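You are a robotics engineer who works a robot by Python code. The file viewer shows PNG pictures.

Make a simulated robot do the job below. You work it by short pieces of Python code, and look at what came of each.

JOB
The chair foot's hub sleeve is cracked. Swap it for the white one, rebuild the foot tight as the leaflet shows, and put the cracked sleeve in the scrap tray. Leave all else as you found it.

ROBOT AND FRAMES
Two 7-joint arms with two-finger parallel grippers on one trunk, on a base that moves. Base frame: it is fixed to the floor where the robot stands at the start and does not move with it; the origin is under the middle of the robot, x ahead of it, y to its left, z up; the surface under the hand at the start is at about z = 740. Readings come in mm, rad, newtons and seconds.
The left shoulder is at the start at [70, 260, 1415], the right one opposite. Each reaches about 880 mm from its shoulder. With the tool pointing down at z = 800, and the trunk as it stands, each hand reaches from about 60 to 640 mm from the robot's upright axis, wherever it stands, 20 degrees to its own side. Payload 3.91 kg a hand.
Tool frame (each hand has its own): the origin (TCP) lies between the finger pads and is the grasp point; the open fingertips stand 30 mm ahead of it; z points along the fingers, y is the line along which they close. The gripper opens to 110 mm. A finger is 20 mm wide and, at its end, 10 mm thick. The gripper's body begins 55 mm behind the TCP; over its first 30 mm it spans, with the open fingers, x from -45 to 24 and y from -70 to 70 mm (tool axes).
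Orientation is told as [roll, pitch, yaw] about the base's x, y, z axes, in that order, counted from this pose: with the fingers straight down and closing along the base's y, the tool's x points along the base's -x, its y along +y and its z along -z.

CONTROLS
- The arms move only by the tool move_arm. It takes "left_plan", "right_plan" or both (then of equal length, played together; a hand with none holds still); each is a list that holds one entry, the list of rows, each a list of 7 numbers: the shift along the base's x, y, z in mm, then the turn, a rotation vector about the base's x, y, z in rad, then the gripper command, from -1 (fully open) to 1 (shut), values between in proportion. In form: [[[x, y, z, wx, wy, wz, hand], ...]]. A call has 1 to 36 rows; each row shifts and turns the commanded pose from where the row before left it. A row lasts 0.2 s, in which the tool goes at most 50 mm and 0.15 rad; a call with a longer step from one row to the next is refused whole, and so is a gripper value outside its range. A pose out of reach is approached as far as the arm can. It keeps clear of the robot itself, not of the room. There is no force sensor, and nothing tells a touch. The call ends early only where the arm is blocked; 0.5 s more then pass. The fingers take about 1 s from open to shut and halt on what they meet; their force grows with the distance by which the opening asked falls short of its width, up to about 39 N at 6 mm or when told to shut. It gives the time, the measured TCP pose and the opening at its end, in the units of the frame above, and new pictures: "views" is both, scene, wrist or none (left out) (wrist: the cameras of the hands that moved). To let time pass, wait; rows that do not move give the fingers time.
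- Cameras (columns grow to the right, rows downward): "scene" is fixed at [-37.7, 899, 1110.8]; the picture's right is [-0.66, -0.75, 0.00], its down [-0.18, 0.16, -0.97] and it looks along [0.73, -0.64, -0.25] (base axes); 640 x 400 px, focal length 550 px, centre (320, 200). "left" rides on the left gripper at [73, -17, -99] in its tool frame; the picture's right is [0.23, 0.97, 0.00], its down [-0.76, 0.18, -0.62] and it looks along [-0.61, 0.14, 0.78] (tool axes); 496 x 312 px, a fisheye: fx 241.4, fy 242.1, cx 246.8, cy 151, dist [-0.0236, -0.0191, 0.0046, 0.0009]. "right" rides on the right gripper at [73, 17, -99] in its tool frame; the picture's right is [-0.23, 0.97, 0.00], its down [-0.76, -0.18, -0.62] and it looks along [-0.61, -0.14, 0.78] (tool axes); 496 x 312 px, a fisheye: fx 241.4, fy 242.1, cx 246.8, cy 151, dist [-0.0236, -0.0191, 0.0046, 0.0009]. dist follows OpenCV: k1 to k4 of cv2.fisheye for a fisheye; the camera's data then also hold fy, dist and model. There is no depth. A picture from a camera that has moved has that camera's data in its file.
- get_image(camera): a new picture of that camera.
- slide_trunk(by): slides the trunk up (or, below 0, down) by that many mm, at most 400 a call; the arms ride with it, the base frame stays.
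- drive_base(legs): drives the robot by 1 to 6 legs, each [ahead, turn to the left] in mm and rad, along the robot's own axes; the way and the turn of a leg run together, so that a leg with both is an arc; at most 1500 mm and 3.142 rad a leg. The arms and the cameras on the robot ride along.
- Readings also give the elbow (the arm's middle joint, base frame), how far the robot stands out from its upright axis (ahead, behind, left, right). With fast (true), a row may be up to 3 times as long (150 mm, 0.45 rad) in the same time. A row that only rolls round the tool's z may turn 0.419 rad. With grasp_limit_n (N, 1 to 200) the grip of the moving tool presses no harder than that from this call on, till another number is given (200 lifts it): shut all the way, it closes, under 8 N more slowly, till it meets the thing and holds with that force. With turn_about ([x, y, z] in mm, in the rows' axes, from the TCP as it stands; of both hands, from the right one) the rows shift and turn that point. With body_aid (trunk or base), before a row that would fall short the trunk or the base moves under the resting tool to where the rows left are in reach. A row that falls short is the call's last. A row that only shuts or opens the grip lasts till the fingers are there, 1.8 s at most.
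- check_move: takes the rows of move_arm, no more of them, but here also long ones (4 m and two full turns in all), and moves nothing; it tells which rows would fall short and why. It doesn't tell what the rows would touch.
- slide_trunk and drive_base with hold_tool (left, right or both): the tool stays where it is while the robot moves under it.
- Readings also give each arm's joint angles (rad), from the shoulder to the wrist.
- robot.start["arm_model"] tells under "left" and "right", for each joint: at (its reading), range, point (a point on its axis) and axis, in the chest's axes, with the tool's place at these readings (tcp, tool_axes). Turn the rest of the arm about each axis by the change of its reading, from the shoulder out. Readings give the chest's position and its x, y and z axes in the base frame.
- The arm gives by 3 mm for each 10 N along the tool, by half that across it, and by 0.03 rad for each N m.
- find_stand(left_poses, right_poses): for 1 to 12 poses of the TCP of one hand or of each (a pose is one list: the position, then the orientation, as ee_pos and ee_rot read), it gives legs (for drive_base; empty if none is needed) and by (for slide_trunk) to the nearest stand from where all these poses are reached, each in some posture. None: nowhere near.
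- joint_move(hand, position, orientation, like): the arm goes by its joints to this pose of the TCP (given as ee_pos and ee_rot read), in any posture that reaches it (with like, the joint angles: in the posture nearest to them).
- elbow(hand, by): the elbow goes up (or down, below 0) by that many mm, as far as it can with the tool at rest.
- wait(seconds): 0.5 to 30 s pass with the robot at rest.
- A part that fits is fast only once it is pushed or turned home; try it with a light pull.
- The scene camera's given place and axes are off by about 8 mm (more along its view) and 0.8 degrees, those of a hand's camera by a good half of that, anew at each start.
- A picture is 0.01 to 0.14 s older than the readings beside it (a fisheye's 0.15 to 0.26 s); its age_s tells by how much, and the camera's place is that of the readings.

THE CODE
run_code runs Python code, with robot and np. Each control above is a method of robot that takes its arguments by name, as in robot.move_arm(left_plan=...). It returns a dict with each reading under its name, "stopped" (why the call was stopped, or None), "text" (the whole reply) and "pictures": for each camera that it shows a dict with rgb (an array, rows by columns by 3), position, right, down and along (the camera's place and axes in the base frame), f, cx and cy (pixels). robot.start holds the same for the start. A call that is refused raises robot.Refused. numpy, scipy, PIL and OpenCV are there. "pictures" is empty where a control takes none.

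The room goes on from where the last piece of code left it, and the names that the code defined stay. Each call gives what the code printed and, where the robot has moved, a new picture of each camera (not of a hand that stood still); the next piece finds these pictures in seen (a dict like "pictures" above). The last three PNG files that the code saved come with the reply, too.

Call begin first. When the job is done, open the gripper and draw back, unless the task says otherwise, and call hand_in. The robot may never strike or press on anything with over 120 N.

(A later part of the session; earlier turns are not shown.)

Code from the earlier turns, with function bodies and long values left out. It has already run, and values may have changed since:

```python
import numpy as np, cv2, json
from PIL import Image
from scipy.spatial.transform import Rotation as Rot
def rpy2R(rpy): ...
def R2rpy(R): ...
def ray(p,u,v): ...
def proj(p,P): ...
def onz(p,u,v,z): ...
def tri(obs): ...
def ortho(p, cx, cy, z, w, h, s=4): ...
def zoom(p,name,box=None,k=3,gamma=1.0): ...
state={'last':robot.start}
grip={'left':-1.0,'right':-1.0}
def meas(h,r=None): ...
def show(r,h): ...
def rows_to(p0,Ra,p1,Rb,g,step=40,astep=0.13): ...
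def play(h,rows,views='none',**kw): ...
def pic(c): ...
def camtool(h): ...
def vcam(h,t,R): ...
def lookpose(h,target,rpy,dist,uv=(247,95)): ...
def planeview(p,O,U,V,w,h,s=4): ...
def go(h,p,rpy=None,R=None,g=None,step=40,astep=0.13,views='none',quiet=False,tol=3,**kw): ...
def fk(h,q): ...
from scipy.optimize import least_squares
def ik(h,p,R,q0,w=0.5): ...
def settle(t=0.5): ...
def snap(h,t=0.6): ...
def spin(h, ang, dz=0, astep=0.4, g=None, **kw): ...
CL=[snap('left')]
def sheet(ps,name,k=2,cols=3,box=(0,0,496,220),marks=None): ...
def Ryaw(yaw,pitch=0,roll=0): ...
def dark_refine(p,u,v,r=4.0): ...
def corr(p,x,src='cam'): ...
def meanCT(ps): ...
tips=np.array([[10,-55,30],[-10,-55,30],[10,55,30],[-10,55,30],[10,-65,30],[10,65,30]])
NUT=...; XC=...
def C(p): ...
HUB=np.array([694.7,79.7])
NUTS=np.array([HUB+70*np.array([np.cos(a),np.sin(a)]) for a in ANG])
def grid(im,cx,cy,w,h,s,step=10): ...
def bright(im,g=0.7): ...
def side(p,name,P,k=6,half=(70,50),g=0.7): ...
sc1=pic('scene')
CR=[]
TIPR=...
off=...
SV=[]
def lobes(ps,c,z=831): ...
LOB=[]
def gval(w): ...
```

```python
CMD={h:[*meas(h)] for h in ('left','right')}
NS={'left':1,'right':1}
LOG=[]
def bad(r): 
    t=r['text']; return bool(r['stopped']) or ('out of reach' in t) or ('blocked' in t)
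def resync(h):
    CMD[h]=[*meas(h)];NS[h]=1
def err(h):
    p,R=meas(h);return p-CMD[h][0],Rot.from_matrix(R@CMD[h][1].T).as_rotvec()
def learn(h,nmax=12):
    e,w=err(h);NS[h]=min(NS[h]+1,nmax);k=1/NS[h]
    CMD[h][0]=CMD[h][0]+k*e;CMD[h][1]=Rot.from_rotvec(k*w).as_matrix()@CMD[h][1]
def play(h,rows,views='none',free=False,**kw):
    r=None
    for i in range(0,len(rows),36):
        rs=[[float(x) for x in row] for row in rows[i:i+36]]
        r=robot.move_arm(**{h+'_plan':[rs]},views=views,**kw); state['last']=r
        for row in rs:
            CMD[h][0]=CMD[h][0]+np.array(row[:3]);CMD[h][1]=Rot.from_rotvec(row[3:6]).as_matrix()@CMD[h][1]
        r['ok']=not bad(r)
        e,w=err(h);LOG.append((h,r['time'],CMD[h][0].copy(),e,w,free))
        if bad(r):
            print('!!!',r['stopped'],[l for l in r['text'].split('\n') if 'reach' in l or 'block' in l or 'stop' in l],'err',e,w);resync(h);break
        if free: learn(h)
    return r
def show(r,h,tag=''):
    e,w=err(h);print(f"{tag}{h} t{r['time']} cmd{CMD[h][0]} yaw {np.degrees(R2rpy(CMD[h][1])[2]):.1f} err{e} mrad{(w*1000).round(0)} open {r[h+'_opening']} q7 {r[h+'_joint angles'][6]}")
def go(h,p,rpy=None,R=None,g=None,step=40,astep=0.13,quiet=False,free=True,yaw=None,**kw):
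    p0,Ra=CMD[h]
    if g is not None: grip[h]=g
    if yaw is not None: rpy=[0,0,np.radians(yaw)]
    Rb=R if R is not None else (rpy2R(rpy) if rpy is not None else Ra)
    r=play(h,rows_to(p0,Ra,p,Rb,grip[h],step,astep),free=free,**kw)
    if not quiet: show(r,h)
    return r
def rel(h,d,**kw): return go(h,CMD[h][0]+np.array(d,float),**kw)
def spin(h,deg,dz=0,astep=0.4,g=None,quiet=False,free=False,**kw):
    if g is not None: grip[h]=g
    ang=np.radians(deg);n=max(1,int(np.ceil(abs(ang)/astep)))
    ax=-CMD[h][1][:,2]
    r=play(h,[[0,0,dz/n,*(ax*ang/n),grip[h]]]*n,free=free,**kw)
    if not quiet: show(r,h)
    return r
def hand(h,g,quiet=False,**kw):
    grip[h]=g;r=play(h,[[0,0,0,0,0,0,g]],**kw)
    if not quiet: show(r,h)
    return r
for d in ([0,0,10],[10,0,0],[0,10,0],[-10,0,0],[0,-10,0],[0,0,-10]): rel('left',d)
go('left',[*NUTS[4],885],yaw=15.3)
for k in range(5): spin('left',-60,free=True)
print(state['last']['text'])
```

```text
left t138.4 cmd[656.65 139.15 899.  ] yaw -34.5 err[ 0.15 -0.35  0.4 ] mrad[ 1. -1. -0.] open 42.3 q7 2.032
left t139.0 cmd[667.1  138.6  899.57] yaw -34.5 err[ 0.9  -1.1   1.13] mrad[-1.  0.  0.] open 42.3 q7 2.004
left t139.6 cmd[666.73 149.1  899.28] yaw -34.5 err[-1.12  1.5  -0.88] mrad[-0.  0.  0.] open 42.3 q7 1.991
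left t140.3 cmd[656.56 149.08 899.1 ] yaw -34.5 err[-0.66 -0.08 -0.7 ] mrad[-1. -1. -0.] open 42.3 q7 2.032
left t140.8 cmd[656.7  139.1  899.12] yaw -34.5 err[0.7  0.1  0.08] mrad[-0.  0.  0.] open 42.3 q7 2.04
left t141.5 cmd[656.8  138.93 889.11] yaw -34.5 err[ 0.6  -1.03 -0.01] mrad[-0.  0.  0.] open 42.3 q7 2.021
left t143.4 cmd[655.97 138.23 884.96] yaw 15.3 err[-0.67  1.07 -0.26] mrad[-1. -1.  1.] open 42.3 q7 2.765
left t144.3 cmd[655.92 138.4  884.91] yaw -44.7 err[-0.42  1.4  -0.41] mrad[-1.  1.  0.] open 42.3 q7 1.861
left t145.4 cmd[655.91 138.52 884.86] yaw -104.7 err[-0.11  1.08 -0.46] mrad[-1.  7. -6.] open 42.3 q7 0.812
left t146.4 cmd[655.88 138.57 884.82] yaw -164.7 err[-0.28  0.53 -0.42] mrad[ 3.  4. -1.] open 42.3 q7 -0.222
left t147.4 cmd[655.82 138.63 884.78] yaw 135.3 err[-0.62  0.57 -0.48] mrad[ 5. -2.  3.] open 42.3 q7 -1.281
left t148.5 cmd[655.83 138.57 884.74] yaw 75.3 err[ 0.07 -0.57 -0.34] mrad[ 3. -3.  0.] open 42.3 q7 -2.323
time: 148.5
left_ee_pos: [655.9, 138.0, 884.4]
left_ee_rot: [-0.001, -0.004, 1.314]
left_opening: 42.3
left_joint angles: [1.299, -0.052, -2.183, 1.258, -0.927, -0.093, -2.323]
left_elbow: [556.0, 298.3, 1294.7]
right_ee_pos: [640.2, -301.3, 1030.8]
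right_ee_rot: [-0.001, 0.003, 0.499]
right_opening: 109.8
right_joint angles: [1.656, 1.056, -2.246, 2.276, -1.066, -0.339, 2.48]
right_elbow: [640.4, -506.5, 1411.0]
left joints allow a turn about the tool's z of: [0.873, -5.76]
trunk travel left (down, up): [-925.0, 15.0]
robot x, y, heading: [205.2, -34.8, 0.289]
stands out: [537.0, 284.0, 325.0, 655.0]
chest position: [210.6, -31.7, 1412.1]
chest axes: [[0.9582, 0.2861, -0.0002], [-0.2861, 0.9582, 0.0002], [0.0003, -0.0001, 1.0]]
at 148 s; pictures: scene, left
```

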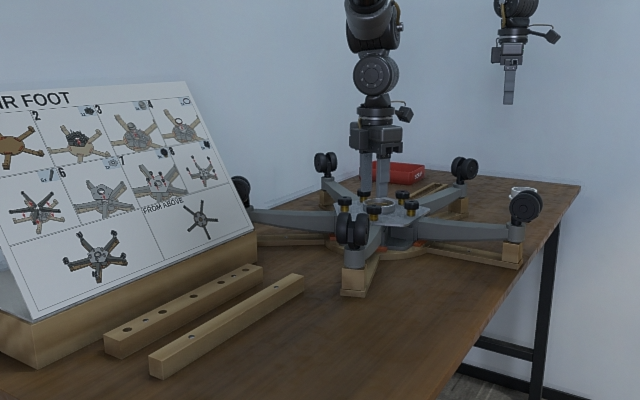

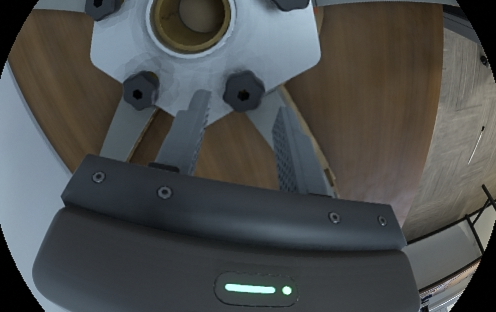

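```python
def Ccmd(p,pose=None):
    # camera from my tracked commanded pose
    t,R=pose or p['cmd'];q=dict(p);q['tcp']=t;q['R']=R;return corr(q,XC[p['hand']],'tcp')
_snap=snap
def snap(h,t=0.5):
    p=_snap(h,t);p['cmd']=(CMD[h][0].copy(),CMD[h][1].copy());return p
def nuthole(p,c,z,cam=None):
    q=cam or Ccmd(p);u,v=proj(q,np.r_[c,z]);d=np.linalg.norm(np.r_[c,z]-q['position']);r=4.2*241/d
    g=cv2.GaussianBlur(p['rgb'].astype(np.float32).mean(2),(0,0),r*0.5)
    R_=int(r*1.2);sub=g[int(v)-R_:int(v)+R_+1,int(u)-R_:int(u)+R_+1];i,j=np.unravel_index(sub.argmin(),sub.shape)
    u0,v0=int(u)-R_+j,int(v)-R_+i
    gg=p['rgb'].astype(float).mean(2)
    for _ in range(5):
        W=int(r+5);J,I=np.meshgrid(np.arange(int(u0)-W,int(u0)+W+2),np.arange(int(v0)-W,int(v0)+W+2));D=np.hypot(J-u0,I-v0);G=gg[I,J]
        rim=np.median(G[(D>r+1)&(D<r+3)]);lo=np.percentile(G[D<r*0.6],50)
        w=np.clip((rim-G)/(rim-lo+1e-6)-0.25,0,0.5)*(D<r+2)
        u0,v0=(w*J).sum()/w.sum(),(w*I).sum()/w.sum()
    return np.array([u0,v0]),onz(q,u0,v0,z)
def crop(ps,name,box=(170,40,330,200),k=5,g=0.7,marks=None,cols=None):
    ims=[]
    for i,p in enumerate(ps):
        im=cv2.resize(bright(np.ascontiguousarray(p['rgb'][box[1]:box[3],box[0]:box[2]]),g),None,fx=k,fy=k,interpolation=cv2.INTER_CUBIC)
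        if marks is not None:
            for u,v in np.reshape(marks[i],(-1,2)): cv2.drawMarker(im,(int(round((u-box[0]+.5)*k-.5)),int(round((v-box[1]+.5)*k-.5))),(255,0,0),cv2.MARKER_CROSS,9,1)
        ims.append(im)
    cols=cols or len(ims)
    while len(ims)%cols: ims.append(ims[0]*0)
    Image.fromarray(np.vstack([np.hstack(ims[i:i+cols]) for i in range(0,len(ims),cols)])).save(name)
p1=snap('left');print(nuthole(p1,NUTS[4],831))
go('left',[*NUTS[4],846],step=12)
p2=snap('left');print(nuthole(p2,NUTS[4],831))
crop([p1,p2],'n.png',marks=[proj(Ccmd(p),np.r_[NUTS[4],831]) for p in (p1,p2)])
```

```text
(array([243.56,  95.02]), array([655.59, 137.97, 831.  ]))
left t150.1 cmd[656.04 138.08 846.08] yaw 75.3 err[-0.24  0.12  0.92] mrad[ 1. -2.  4.] open 42.3 q7 -2.384
(array([242.61, 123.93]), array([655.7 , 138.02, 831.  ]))
at 151 s; pictures: scene, left, n.png
```

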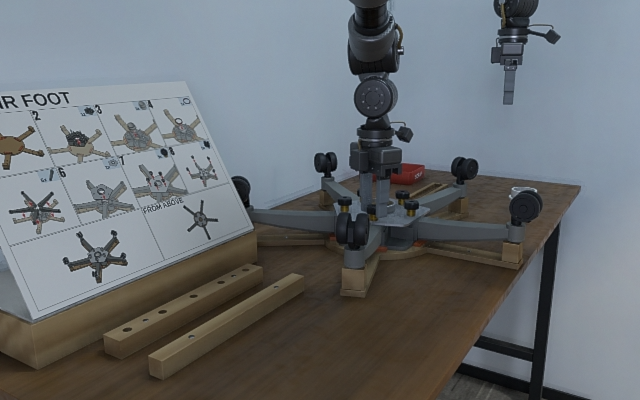

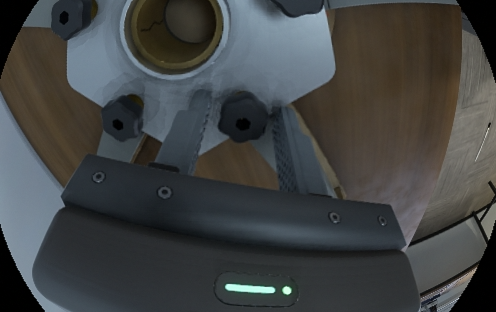

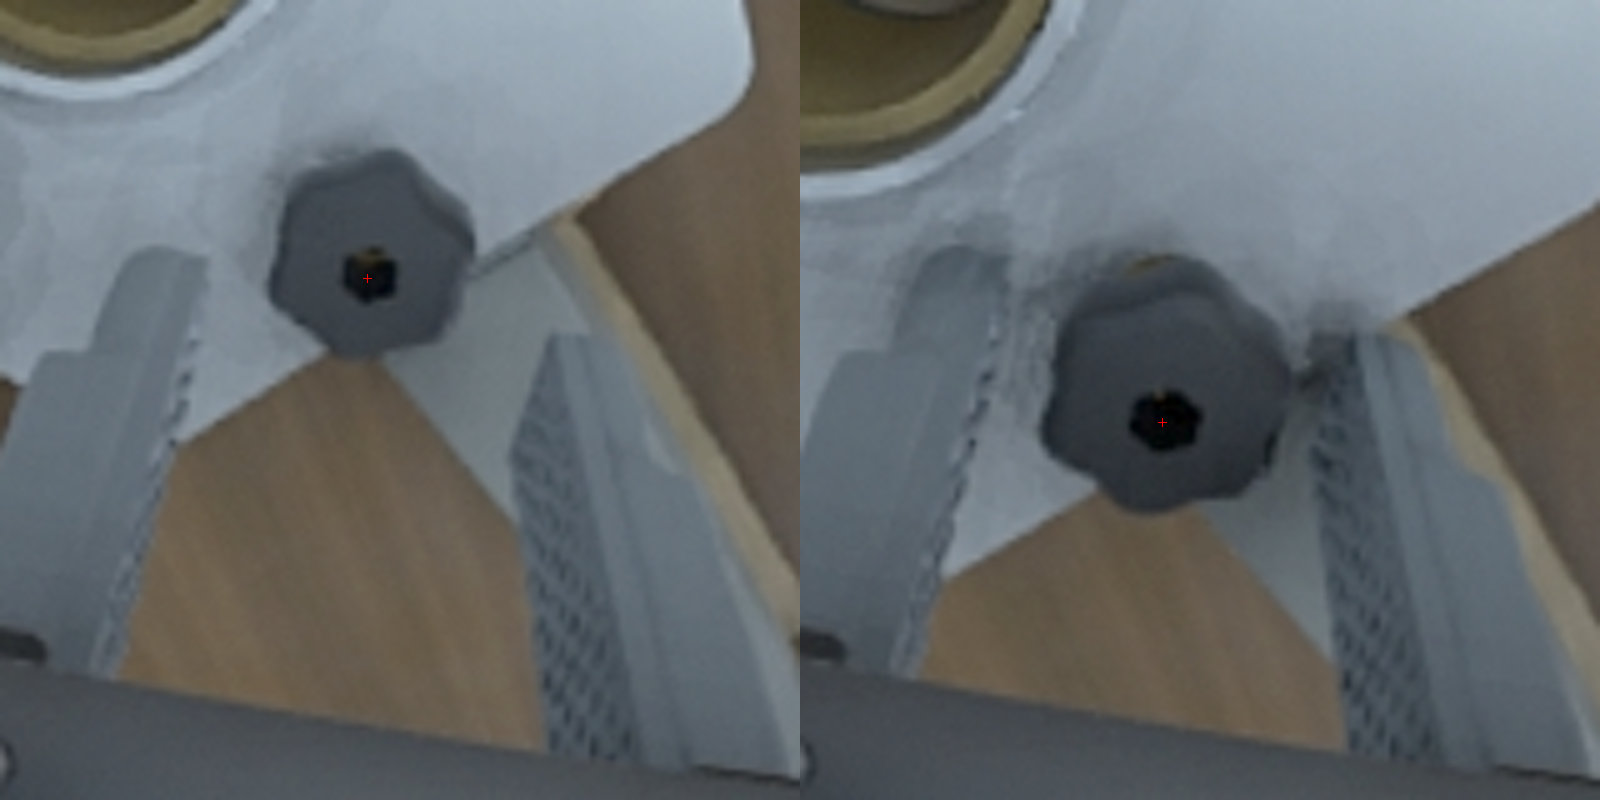

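```python
hand('left',1.0)
ps=[snap('left')];show(state['last'],'left')
for d in (2,2,2,4,10,20):
    spin('left',d,astep=0.1);ps.append(snap('left'));show(state['last'],'left','   ')
crop([ps[0],ps[3],ps[5],ps[6]],'n.png',k=4,cols=2)
print([nuthole(p,NUTS[4],831)[0] for p in ps])
```

```text
left t151.4 cmd[656.04 138.08 846.08] yaw 75.3 err[-0.64  0.42  0.72] mrad[ 3. -2.  4.] open 30.5 q7 -2.384
left t151.9 cmd[656.04 138.08 846.08] yaw 75.3 err[-0.64  0.42  0.72] mrad[ 3. -2.  4.] open 30.5 q7 -2.384
left t152.5 cmd[656.04 138.08 846.08] yaw 77.3 err[-0.64  0.42  0.72] mrad[ 3. -0. -1.] open 30.5 q7 -2.361
   left t153.0 cmd[656.04 138.08 846.08] yaw 77.3 err[-0.64  0.42  0.72] mrad[ 3. -0. -0.] open 30.5 q7 -2.358
left t153.4 cmd[656.04 138.08 846.08] yaw 79.3 err[-0.64  0.42  0.72] mrad[ 2.  1. -4.] open 30.5 q7 -2.334
   left t153.9 cmd[656.04 138.08 846.08] yaw 79.3 err[-0.64  0.42  0.72] mrad[ 2. -0. -0.] open 30.5 q7 -2.332
left t154.3 cmd[656.04 138.08 846.08] yaw 81.3 err[-0.64  0.42  0.72] mrad[ 3.  2. -4.] open 30.5 q7 -2.306
   left t154.8 cmd[656.04 138.08 846.08] yaw 81.3 err[-0.64  0.42  0.72] mrad[ 2.  2. -1.] open 30.5 q7 -2.306
left t155.2 cmd[656.04 138.08 846.08] yaw 85.3 err[-0.74  0.42  0.72] mrad[ 2.  0. -4.] open 30.5 q7 -2.25
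   left t155.7 cmd[656.04 138.08 846.08] yaw 85.3 err[-0.74  0.42  0.72] mrad[ 2.  0. -4.] open 30.5 q7 -2.25
left t156.6 cmd[656.04 138.08 846.08] yaw 95.3 err[-0.74  0.42  0.72] mrad[4. 2. 2.] open 30.5 q7 -2.105
   left t157.1 cmd[656.04 138.08 846.08] yaw 95.3 err[-0.74  0.42  0.72] mrad[4. 2. 4.] open 30.5 q7 -2.103
left t158.1 cmd[656.04 138.08 846.08] yaw 115.3 err[1.06 1.02 0.92] mrad[ 4.  4. -3.] open 30.5 q7 -1.826
   left t158.6 cmd[656.04 138.08 846.08] yaw 115.3 err[1.06 1.02 0.92] mrad[ 4.  4. -3.] open 30.5 q7 -1.826
[array([242.3 , 123.58]), array([242.31, 123.56]), array([242.29, 123.58]), array([242.33, 123.55]), array([242.35, 123.56]), array([242.32, 123.46]), array([242.36, 123.27])]
at 159 s; pictures: scene, left, n.png
```

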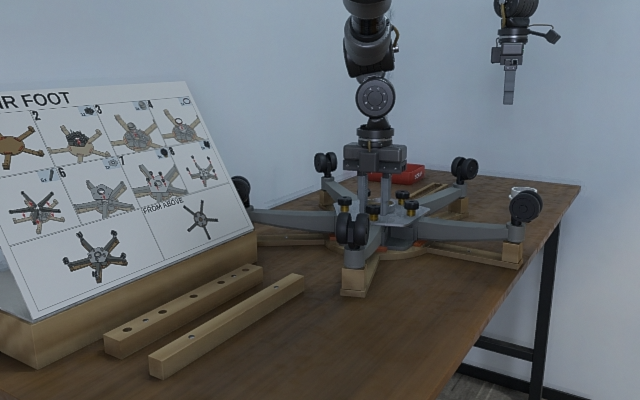

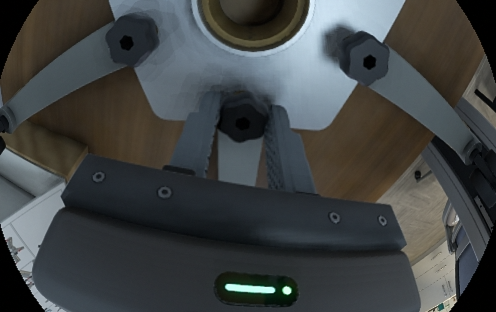

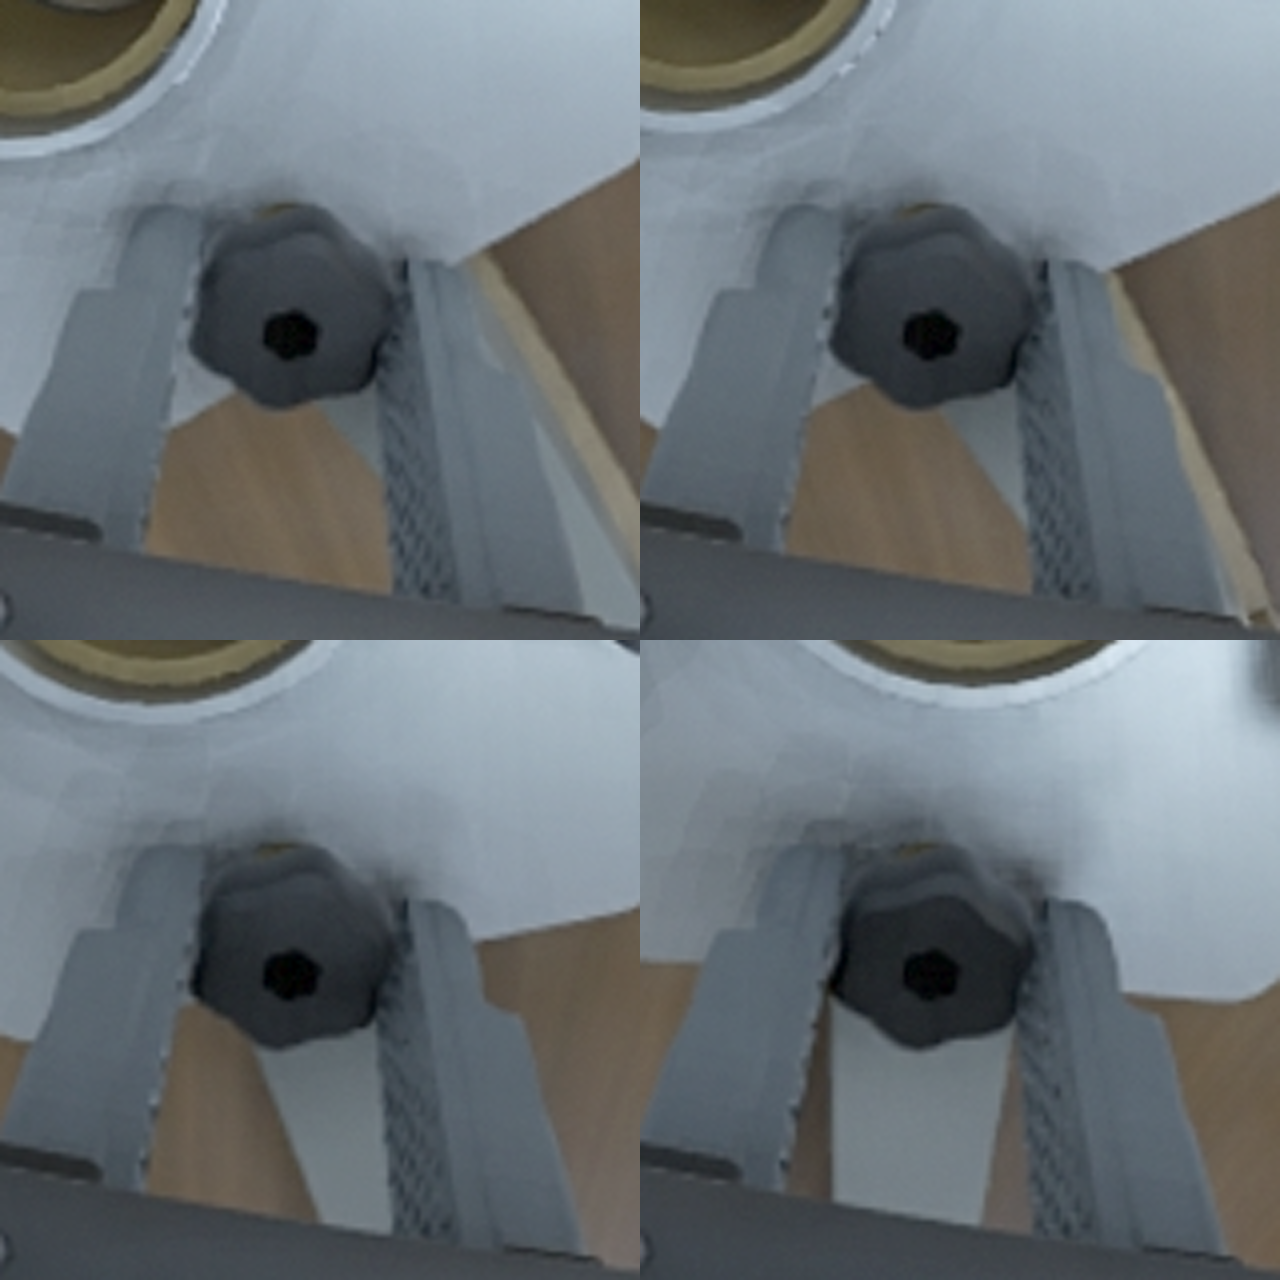

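```python
def nutz(p,c,z0):
    # height of a nut top that stands on the axis c
    q=Ccmd(p);uv,P=nuthole(p,c,z0)
    o,d=ray(q,*uv);s=((np.array(c)-o[:2])@d[:2])/(d[:2]@d[:2]);X=o+s*d
    return round(float(X[2]),2),round(float(np.linalg.norm(X[:2]-c)),2)
print('start',nutz(p2,NUTS[4],831))
spin('left',260,dz=1.0,astep=0.3);pa=snap('left');print(nuthole(pa,NUTS[4],832)[0])
hand('left',gval(42));pb=snap('left');print(nutz(pb,NUTS[4],832))
spin('left',-300,free=True);pc=snap('left');print(nutz(pc,NUTS[4],832))
crop([pa,pb,pc],'n.png',k=4)
```

```text
start (830.87, 0.36)
left t162.3 cmd[656.04 138.08 847.08] yaw 15.3 err[ 0.66 -0.48 -0.08] mrad[ 1. -2.  4.] open 30.5 q7 1.937
[242.43 123.35]
left t163.3 cmd[656.04 138.08 847.08] yaw 15.3 err[0.46 0.32 1.02] mrad[ 1. -2.  4.] open 42.3 q7 1.939
(829.75, 0.42)
left t167.1 cmd[656.06 138.08 847.08] yaw 75.3 err[ 0.24  0.02 -0.08] mrad[ 3. -1. -3.] open 42.3 q7 -2.405
(830.59, 0.13)
at 168 s; pictures: scene, left, n.png
```

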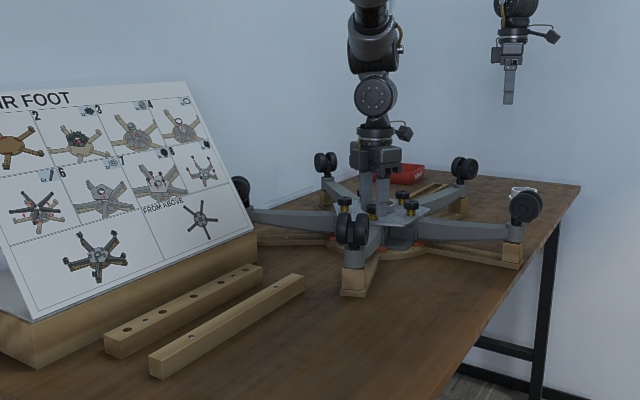

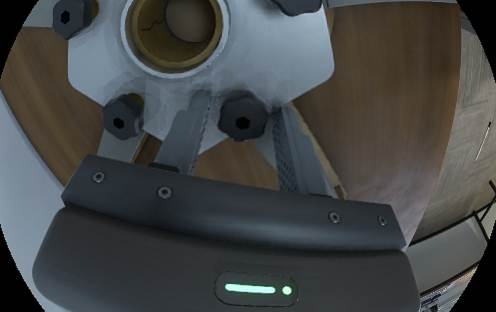

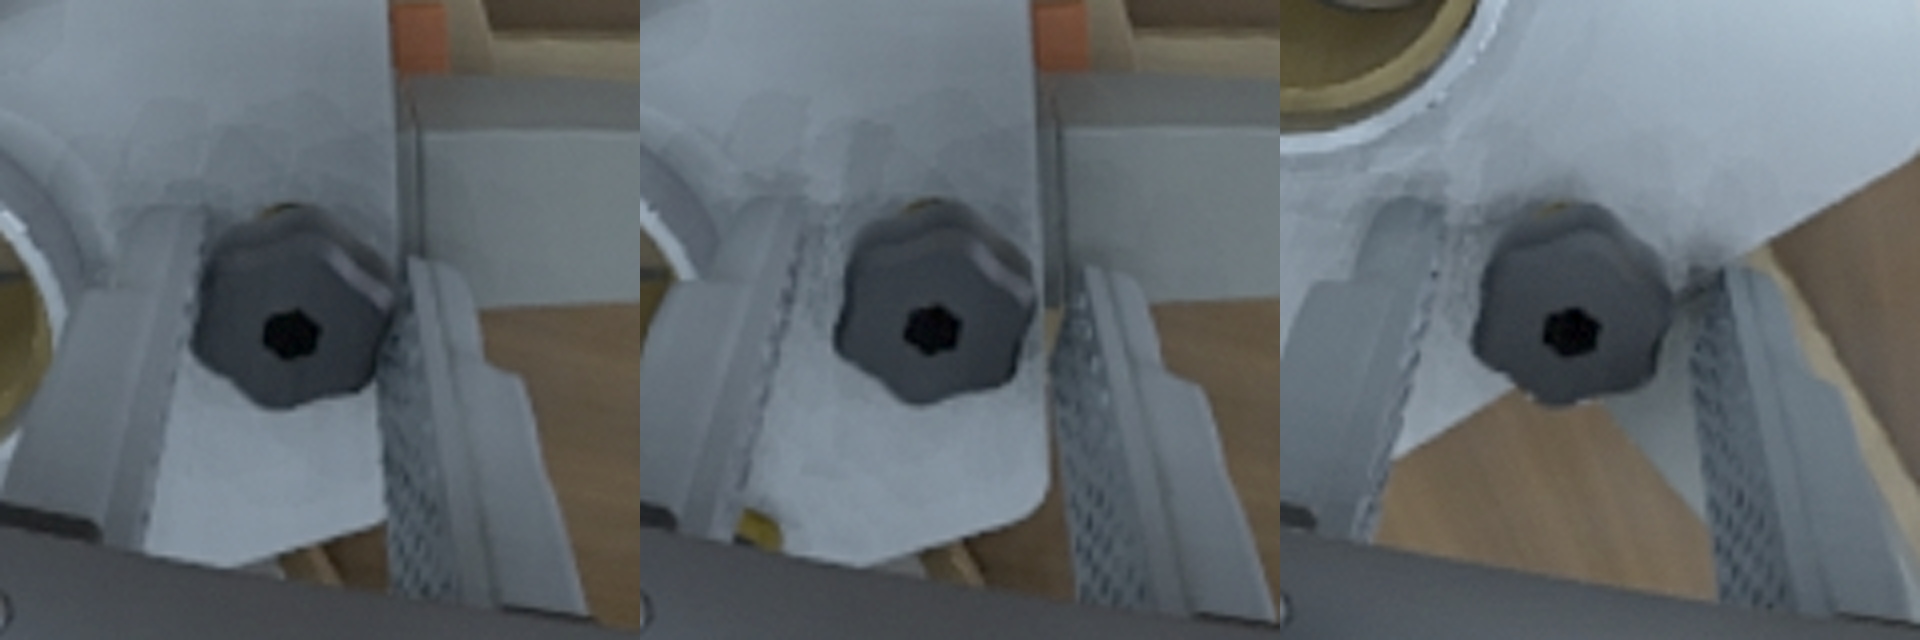

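```python
def others(p,i,cam=None):
    # apparent height of the other nuts' holes: tells how far the hand really is from its commanded height
    q=Ccmd(p);res=[]
    for j in range(5):
        if j==i: continue
        u,v=proj(q,np.r_[NUTS[j],831])
        if 12<v<140 and 20<u<476 and not (150<u<335 and v>80):
            res.append((j,nutz(p,NUTS[j],831)))
    return res
def flow(pa,pb,box):
    a=pa['rgb'][box[1]:box[3],box[0]:box[2]].astype(np.float32).mean(2);b=pb['rgb'][box[1]:box[3],box[0]:box[2]].astype(np.float32).mean(2)
    W=np.eye(2,3,dtype=np.float32)
    try: cv2.findTransformECC(a,b,W,cv2.MOTION_TRANSLATION,(3,100,1e-6),None,3)
    except Exception as e: return None
    return W[:,2]
print(others(p2,4),others(pc,4))
hand('left',1.0);pa=snap('left');print(others(pa,4),nuthole(pa,NUTS[4],831)[0])
rel('left',[0,0,3],free=False);pb=snap('left');print(others(pb,4),nuthole(pb,NUTS[4],831)[0]);show(state['last'],'left')
print(flow(pa,pb,(110,5,250,85)),flow(pa,pb,(45,2,110,50)))
crop([pa,pb],'n.png',box=(40,0,340,180),k=3)
```

```text
[(2, (830.42, 0.22)), (3, (830.41, 0.06))] [(2, (830.04, 0.27)), (3, (829.81, 0.13))]
left t168.1 cmd[656.06 138.08 847.08] yaw 75.3 err[-0.06  0.12  0.32] mrad[ 1. -1.  2.] open 30.3 q7 -2.4
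[(2, (830.2, 0.4)), (3, (829.98, 0.28))] [242.35 123.05]
left t169.1 cmd[656.06 138.08 850.08] yaw 75.3 err[-0.06  0.02 -2.68] mrad[ 1. -1.  2.] open 30.2 q7 -2.398
[(2, (833.19, 0.38)), (3, (832.98, 0.26))] [242.35 123.03]
left t169.6 cmd[656.06 138.08 850.08] yaw 75.3 err[-0.06  0.02 -2.68] mrad[ 1. -1.  2.] open 30.2 q7 -2.398
[-0.01 -0.  ] [0.02 0.01]
at 170 s; pictures: scene, left, n.png
```

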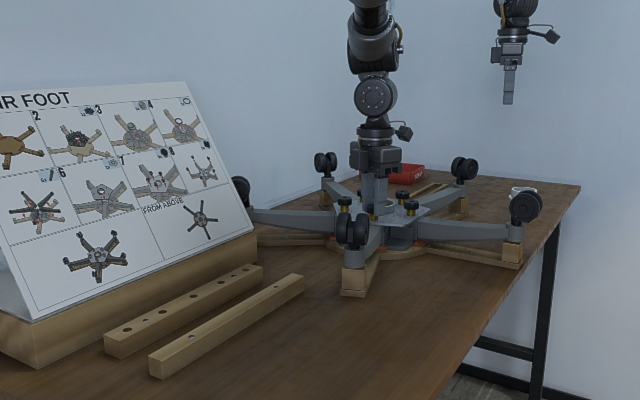

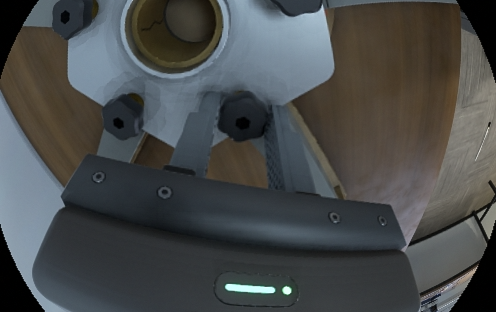

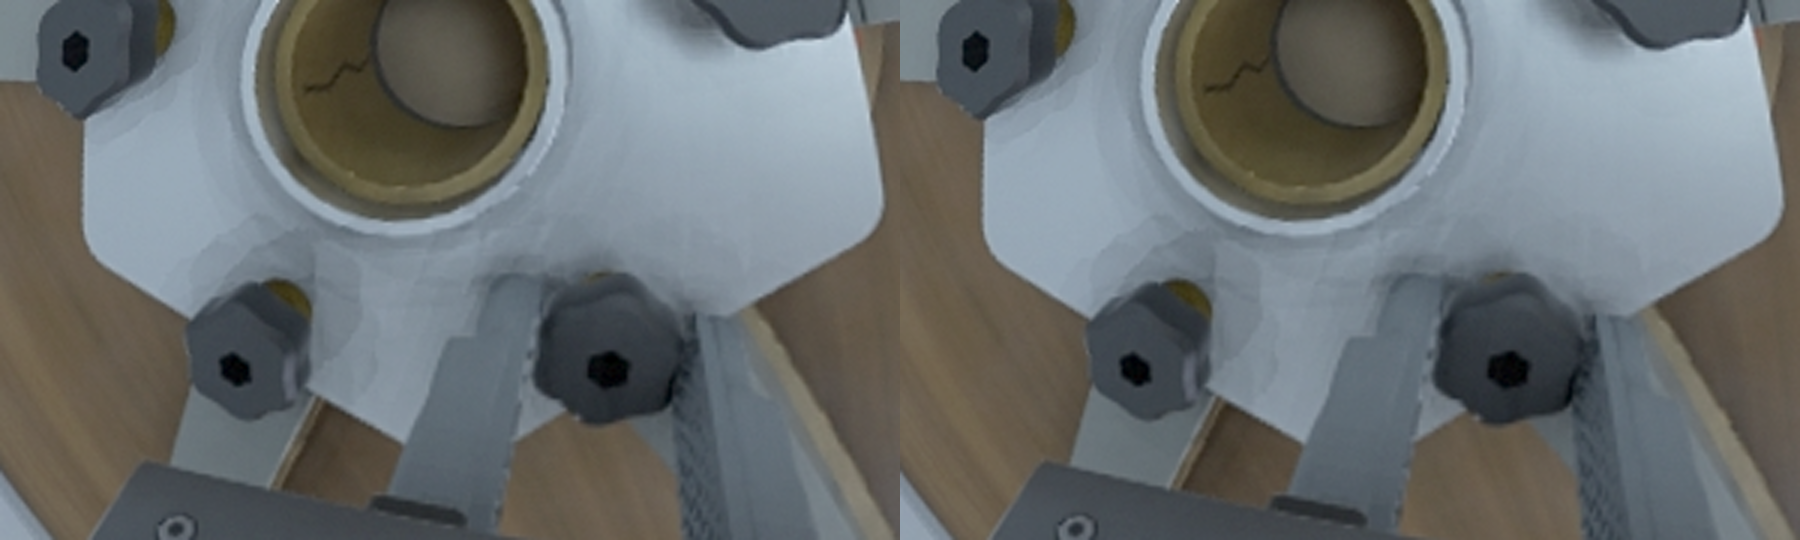

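```python
rel('left',[0,0,-1],free=False)
for k in range(5):
    spin('left',60,dz=0.2,astep=0.3)
pa=snap('left');print(nuthole(pa,NUTS[4],832)[0],others(pa,4))
go('left',[*NUTS[4],848],free=False)
hand('left',gval(42));pb=snap('left');print(nutz(pb,NUTS[4],832),others(pb,4))
spin('left',-300,free=True);pd=snap('left');print(nutz(pd,NUTS[4],832),others(pd,4))
crop([pa,pb,pd],'n.png',k=4)
```

```text
left t169.9 cmd[656.06 138.08 849.08] yaw 75.3 err[-0.06  0.02 -1.68] mrad[ 1. -1.  2.] open 30.2 q7 -2.4
left t171.1 cmd[656.06 138.08 849.28] yaw 135.3 err[ 0.14  0.12 -1.38] mrad[0. 2. 6.] open 30.2 q7 -1.546
left t172.3 cmd[656.06 138.08 849.48] yaw -164.7 err[ 0.14 -0.18 -1.28] mrad[-2.  3. -1.] open 30.2 q7 -0.674
left t173.5 cmd[656.06 138.08 849.68] yaw -104.7 err[ 1.64 -0.08 -2.28] mrad[-3.  2.  2.] open 30.2 q7 0.208
left t174.8 cmd[656.06 138.08 849.88] yaw -44.7 err[ 2.04  0.22 -2.28] mrad[-3.  0.  3.] open 30.2 q7 1.091
left t175.9 cmd[656.06 138.08 850.08] yaw 15.3 err[ 0.84 -0.18 -1.58] mrad[ 0. -4.  4.] open 30.2 q7 1.923
[242.36 122.95] [(0, (831.44, 0.5)), (1, (831.66, 0.89))]
left t177.0 cmd[656.06 138.07 848.  ] yaw 15.3 err[ 0.84 -0.17  0.5 ] mrad[-1. -3.  4.] open 30.2 q7 1.916
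left t177.9 cmd[656.06 138.07 848.  ] yaw 15.3 err[ 0.74 -1.27  1.7 ] mrad[-1. -3.  2.] open 42.3 q7 1.92
(832.23, 0.94) [(0, (828.04, 0.76)), (1, (828.65, 0.71))]
left t181.6 cmd[656.06 138.01 848.18] yaw 75.3 err[-0.06 -0.71  2.02] mrad[ 2. -1. -1.] open 42.3 q7 -2.391
(832.99, 0.92) [(2, (829.86, 0.73)), (3, (830.23, 0.1))]
at 182 s; pictures: scene, left, n.png
```

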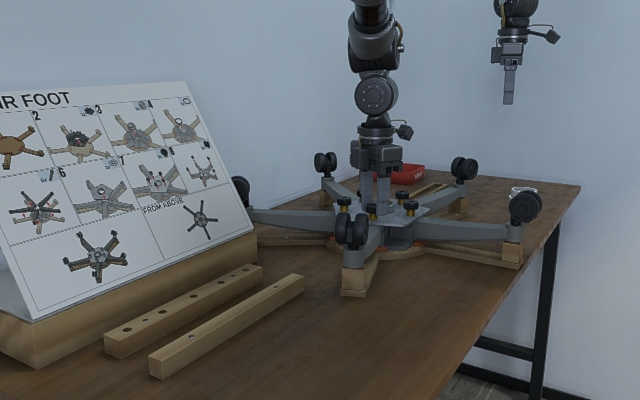

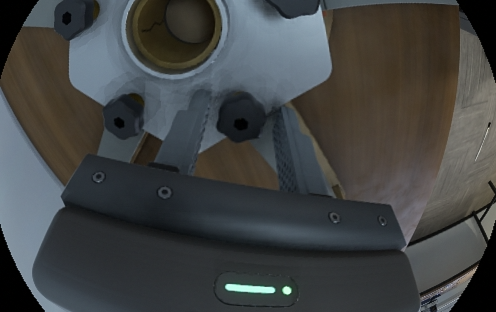

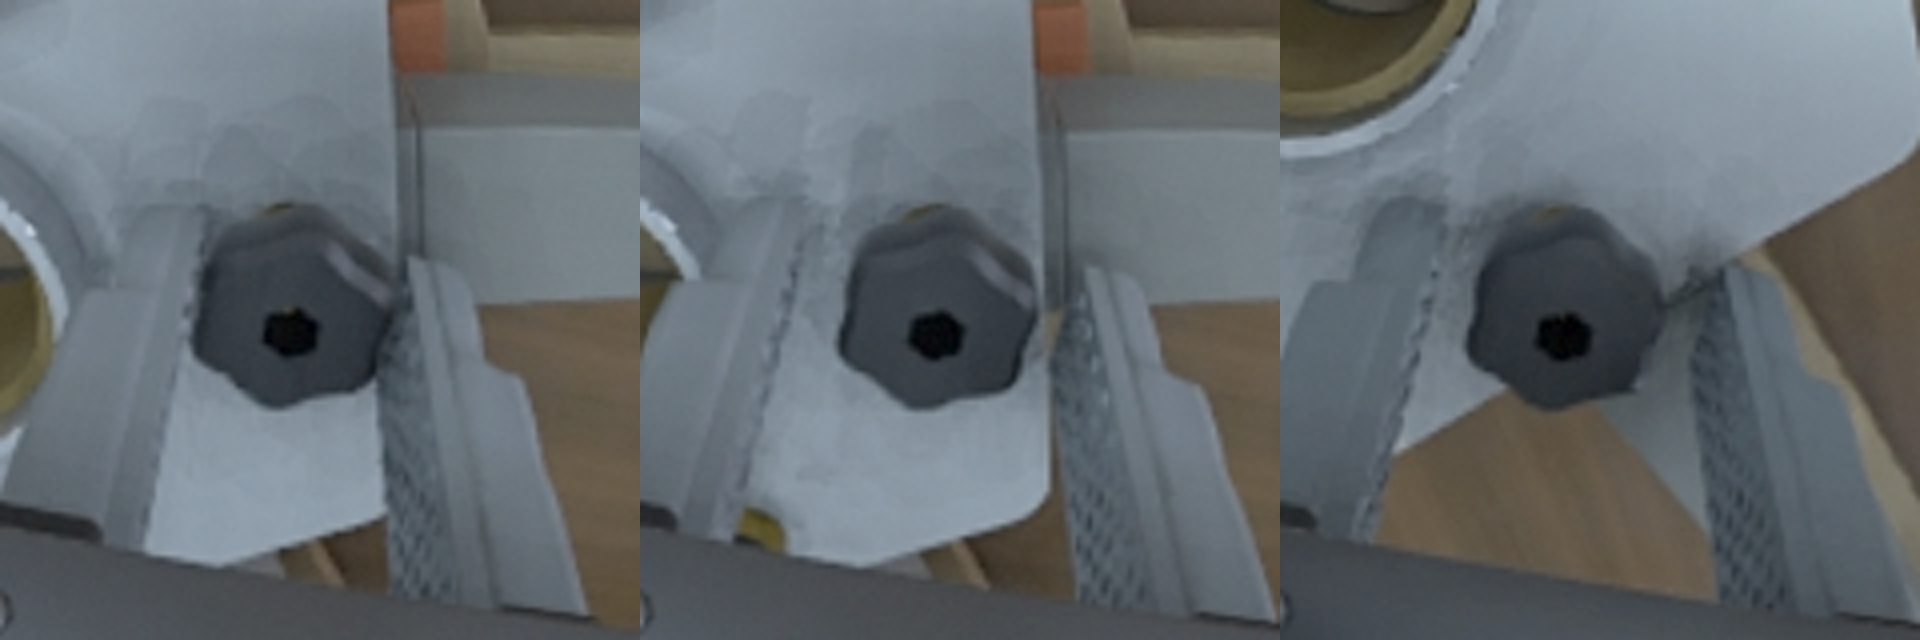

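```python
def bgmove(pa,pb):
    # mean picture change outside the hand, as pixels of shift
    out=[]
    for box in ((100,4,200,75),(200,4,300,75),(300,4,400,75)):
        f=flow(pa,pb,box)
        if f is not None: out.append(float(np.linalg.norm(f)))
    return np.round(out,2)
def stroke_out(h,i,z,deg=300):
    c=NUTS[i]
    hand(h,1.0,quiet=True);o=state['last'][h+'_opening']
    rel(h,[0,0,1.2],free=False,quiet=True)
    r=spin(h,deg,dz=1.1*deg/300,astep=0.35,quiet=True)
    pa=snap(h)
    rel(h,[0,0,2.2],free=False,quiet=True);pb=snap(h)
    m=bgmove(pa,pb);print('open',o,'bg',m,'hole',nuthole(pb,c,z-15+2)[0]);show(state['last'],h)
    return np.median(m)>0.25,pa,pb
z=848.2;turned=600
for s in range(4):
    fr,pa,pb=stroke_out('left',4,z);turned+=300
    print('turned',turned,'free',fr)
    if fr: break
    z+=1.1
    go('left',[*NUTS[4],z],free=False,quiet=True);hand('left',gval(42),quiet=True)
    spin('left',-300,free=True,quiet=True);pd=snap('left');print(nutz(pd,NUTS[4],z-15),others(pd,4))
crop([pa,pb],'n.png',k=4)
```

```text
open 30.3 bg [0.07 0.07 0.61] hole [241.81 124.11]
left t188.4 cmd[656.06 138.01 852.68] yaw 15.3 err[ 0.54 -0.01 -1.68] mrad[-3. 10.  1.] open 30.2 q7 1.955
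turned 900 free False
(833.92, 0.01) [(2, (829.51, 1.23)), (3, (830.07, 0.76))]
open 30.4 bg [0.12 0.07 0.53] hole [242.03 123.2 ]
left t199.1 cmd[655.99 138.01 853.99] yaw 15.2 err[-0.19  0.89 -1.99] mrad[-1.  2. -1.] open 30.3 q7 1.95
turned 1200 free False
(834.61, 0.34) [(2, (829.18, 1.24)), (3, (829.67, 0.6))]
open 30.2 bg [1.62 0.59 0.91] hole [241.87 123.37]
left t210.3 cmd[656.11 137.89 855.  ] yaw 15.2 err[-0.11 -0.19  2.  ] mrad[2. 2. 2.] open 30.2 q7 1.993
turned 1500 free True
at 210 s; pictures: scene, left, n.png
```

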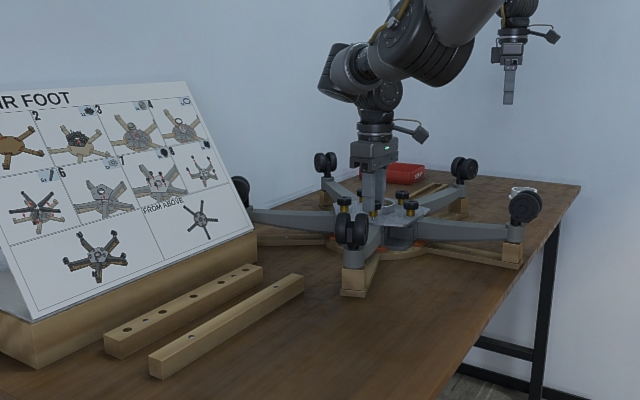

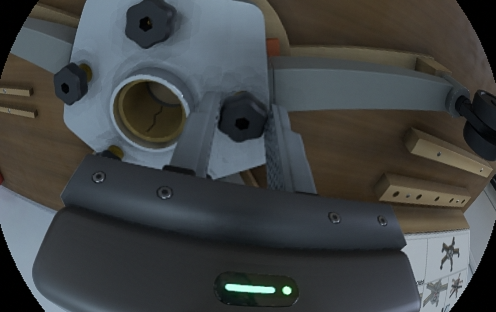

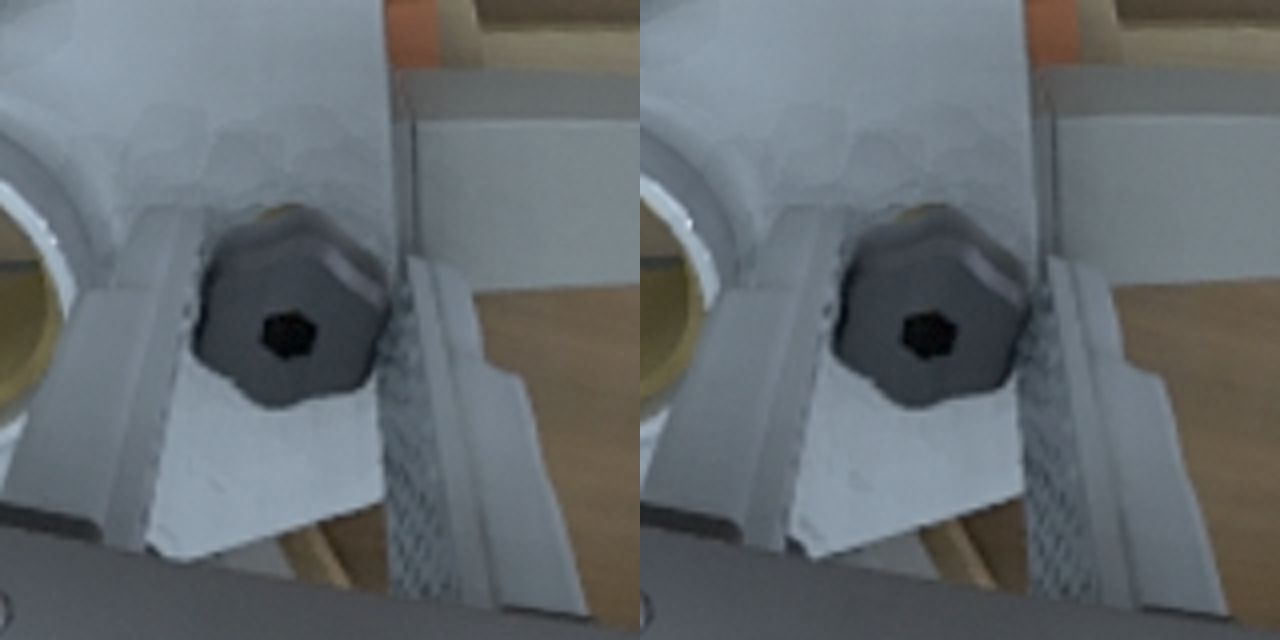

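```python
rel('left',[0,0,5],step=2.5,free=False);rel('left',[0,0,30],step=10)
pa=snap('left');print(nuthole(pa,NUTS[4],CMD['left'][0][2]-15)[0])
rel('left',[0,0,40]);pb=snap('left')
crop([pa,pb],'n.png',box=(130,20,350,180),k=4)
s=pic('scene');zoom(s,'s1.png',(320,120,450,240),10,0.8)
print(state['last']['text'])
```

```text
left t211.0 cmd[656.11 137.89 860.  ] yaw 15.2 err[-0.41 -0.29  1.8 ] mrad[2. 2. 2.] open 30.2 q7 2.019
left t212.2 cmd[656.05 137.9  890.08] yaw 15.2 err[-0.65  0.1   0.92] mrad[-0.  3.  0.] open 30.2 q7 2.459
[241.72 123.5 ]
left t213.4 cmd[656.08 137.9  930.27] yaw 15.2 err[ 0.32 -0.    2.03] mrad[0. 2. 0.] open 30.2 q7 2.676
time: 213.9
left_ee_pos: [656.4, 138.2, 932.2]
left_ee_rot: [0.002, 0.003, 0.266]
left_opening: 30.2
left_joint angles: [1.047, 0.066, -1.459, 1.253, -1.463, -0.517, 2.674]
left_elbow: [520.0, 323.5, 1227.7]
right_ee_pos: [640.4, -302.1, 1031.4]
right_ee_rot: [-0.001, 0.003, 0.499]
right_opening: 109.8
right_joint angles: [1.649, 1.054, -2.246, 2.272, -1.063, -0.342, 2.477]
right_elbow: [641.3, -505.1, 1414.5]
trunk travel left (down, up): [-925.0, 15.0]
robot x, y, heading: [205.2, -34.8, 0.289]
stands out: [577.0, 284.0, 327.0, 655.0]
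chest position: [210.5, -33.8, 1416.2]
chest axes: [[0.9582, 0.2861, -0.0001], [-0.2861, 0.9582, 0.0002], [0.0001, -0.0002, 1.0]]
at 214 s; pictures: scene, left, n.png, s1.png
```

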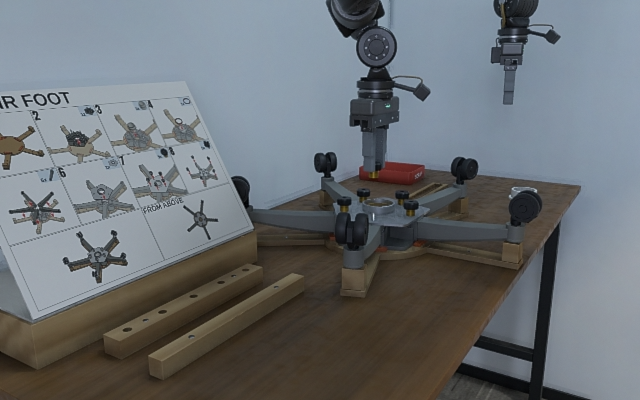

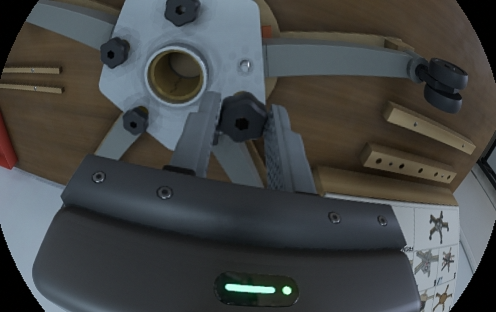

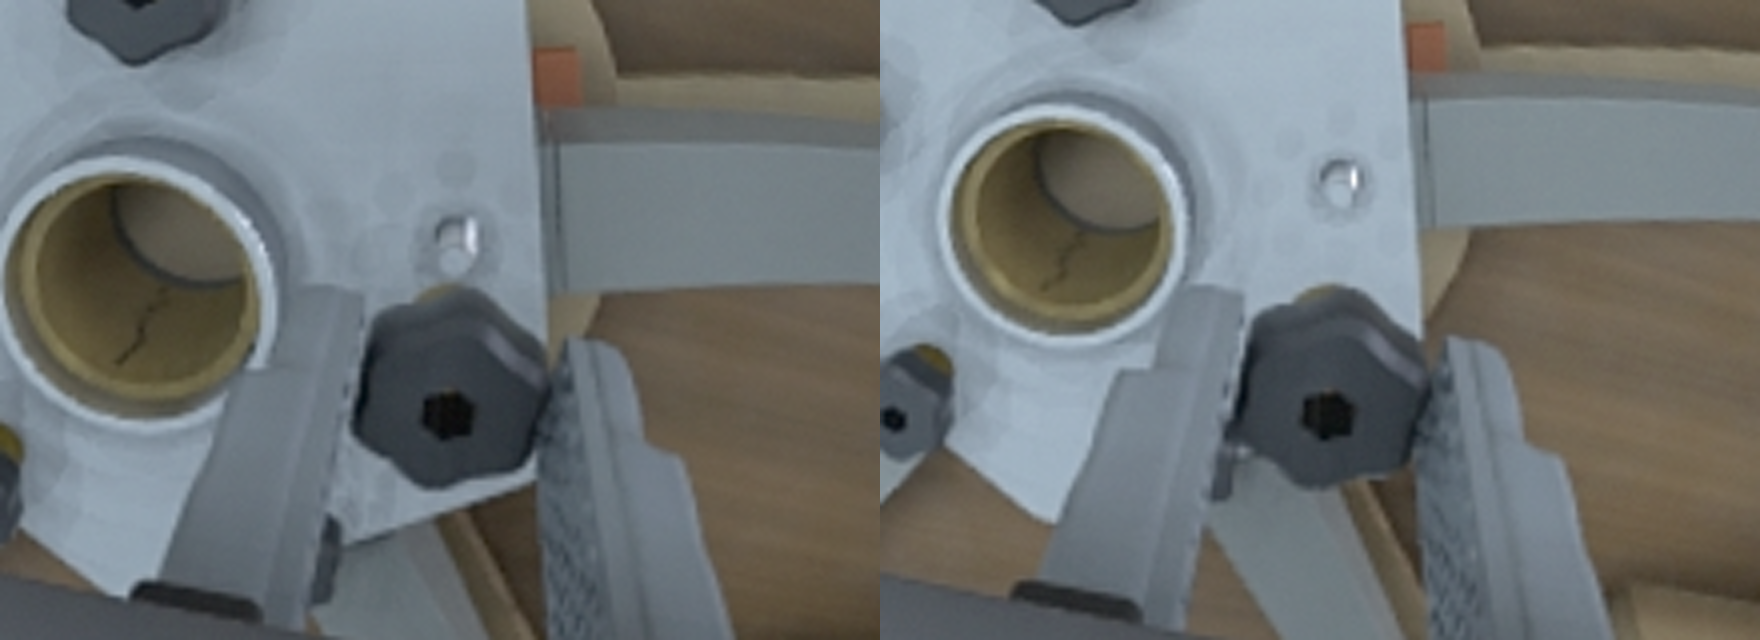

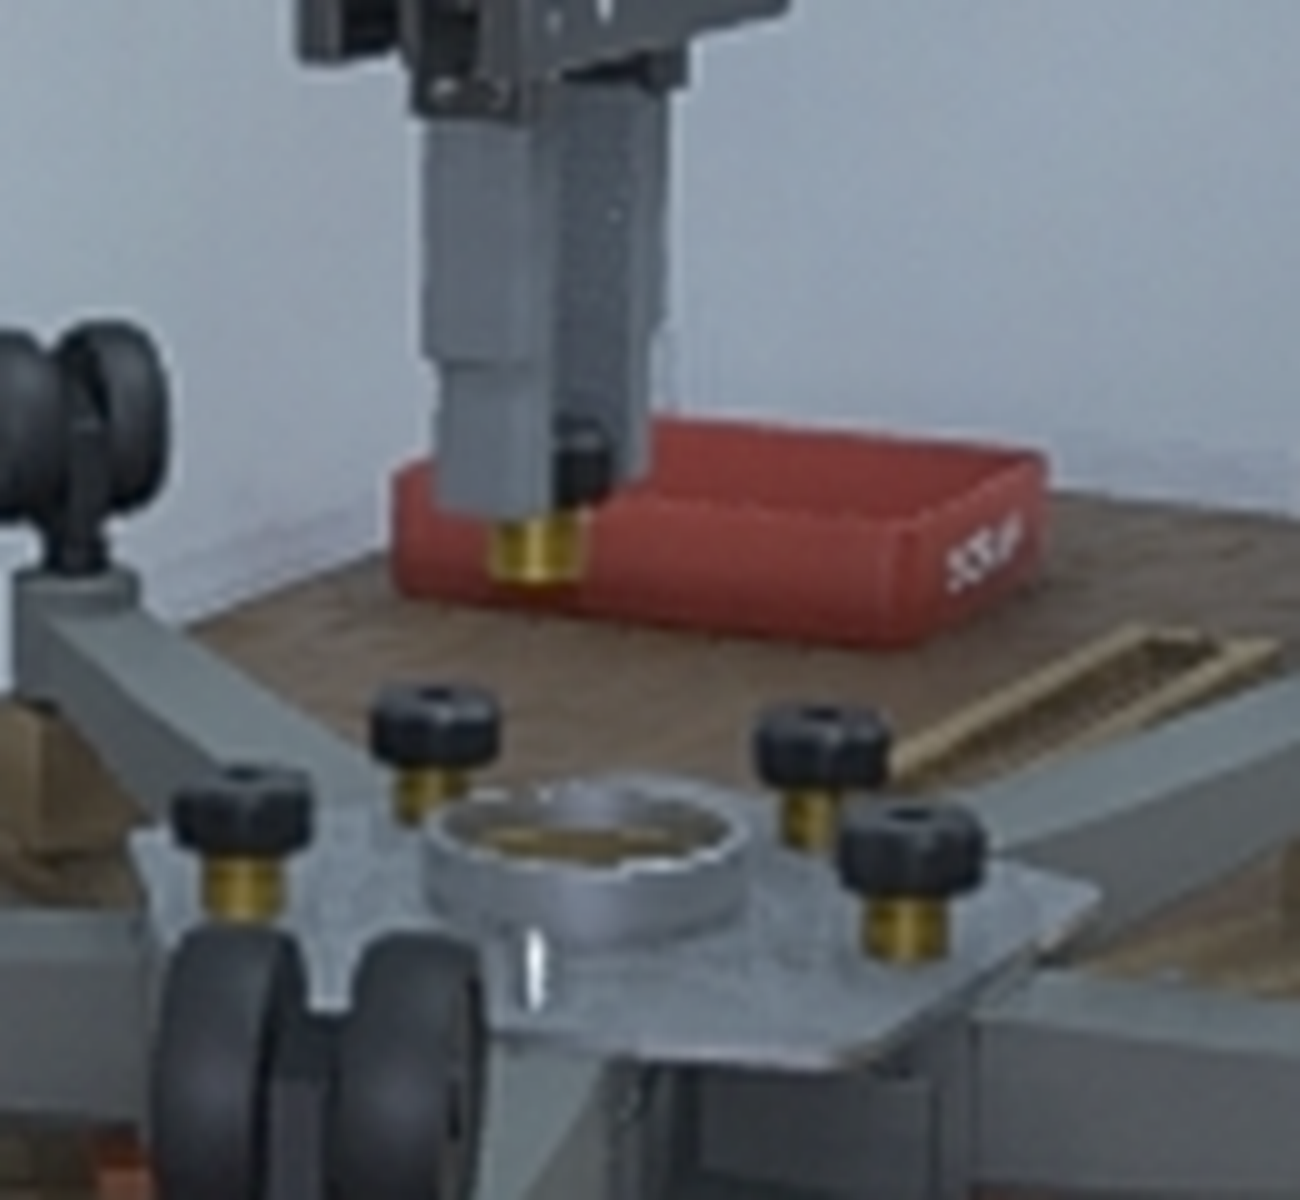

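```python
TA=np.radians(16.5);En=np.array([np.cos(TA),np.sin(TA)]);Et=np.array([-np.sin(TA),np.cos(TA)])
def T(n,t): return HUB+n*En+t*Et
PARK=[T(-215,t) for t in (250,315,380,445,510)]
print(PARK)
go('left',[*NUTS[4],965])
go('left',[*PARK[4],965],yaw=15.3)
go('left',[*PARK[4],800],step=30)
pa=snap('left')
for k in range(4): rel('left',[0,0,1 if k%2==0 else -1])
s=pic('scene');zoom(s,'s1.png',(150,200,450,400),4,0.8)
```

```text
[array([417.55, 258.34]), array([399.09, 320.66]), array([380.63, 382.99]), array([362.17, 445.31]), array([343.71, 507.63])]
left t214.6 cmd[656.13 138.02 965.2 ] yaw 15.2 err[ 0.67 -0.52  2.2 ] mrad[-1.  3.  0.] open 30.2 q7 2.81
left t217.8 cmd[343.65 507.67 965.27] yaw 15.3 err[-0.65  0.43  3.02] mrad[-1.  1.  7.] open 30.2 q7 2.126
left t219.5 cmd[343.79 507.64 800.07] yaw 15.4 err[0.91 0.06 0.73] mrad[-1.  1.  7.] open 30.2 q7 1.936
left t220.3 cmd[343.77 507.59 801.2 ] yaw 15.4 err[-0.17 -0.59  1.5 ] mrad[-1.  1.  6.] open 30.2 q7 1.937
left t220.6 cmd[343.77 507.55 800.41] yaw 15.4 err[-0.07 -0.45  2.29] mrad[-1.  0.  6.] open 30.2 q7 1.937
left t220.9 cmd[343.75 507.51 801.52] yaw 15.5 err[-0.15 -0.41  1.18] mrad[-1.  0.  5.] open 30.2 q7 1.937
left t221.2 cmd[343.74 507.47 800.69] yaw 15.5 err[-0.14 -0.37  1.91] mrad[-1.  0.  5.] open 30.2 q7 1.937
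at 221 s; pictures: scene, left, s1.png
```

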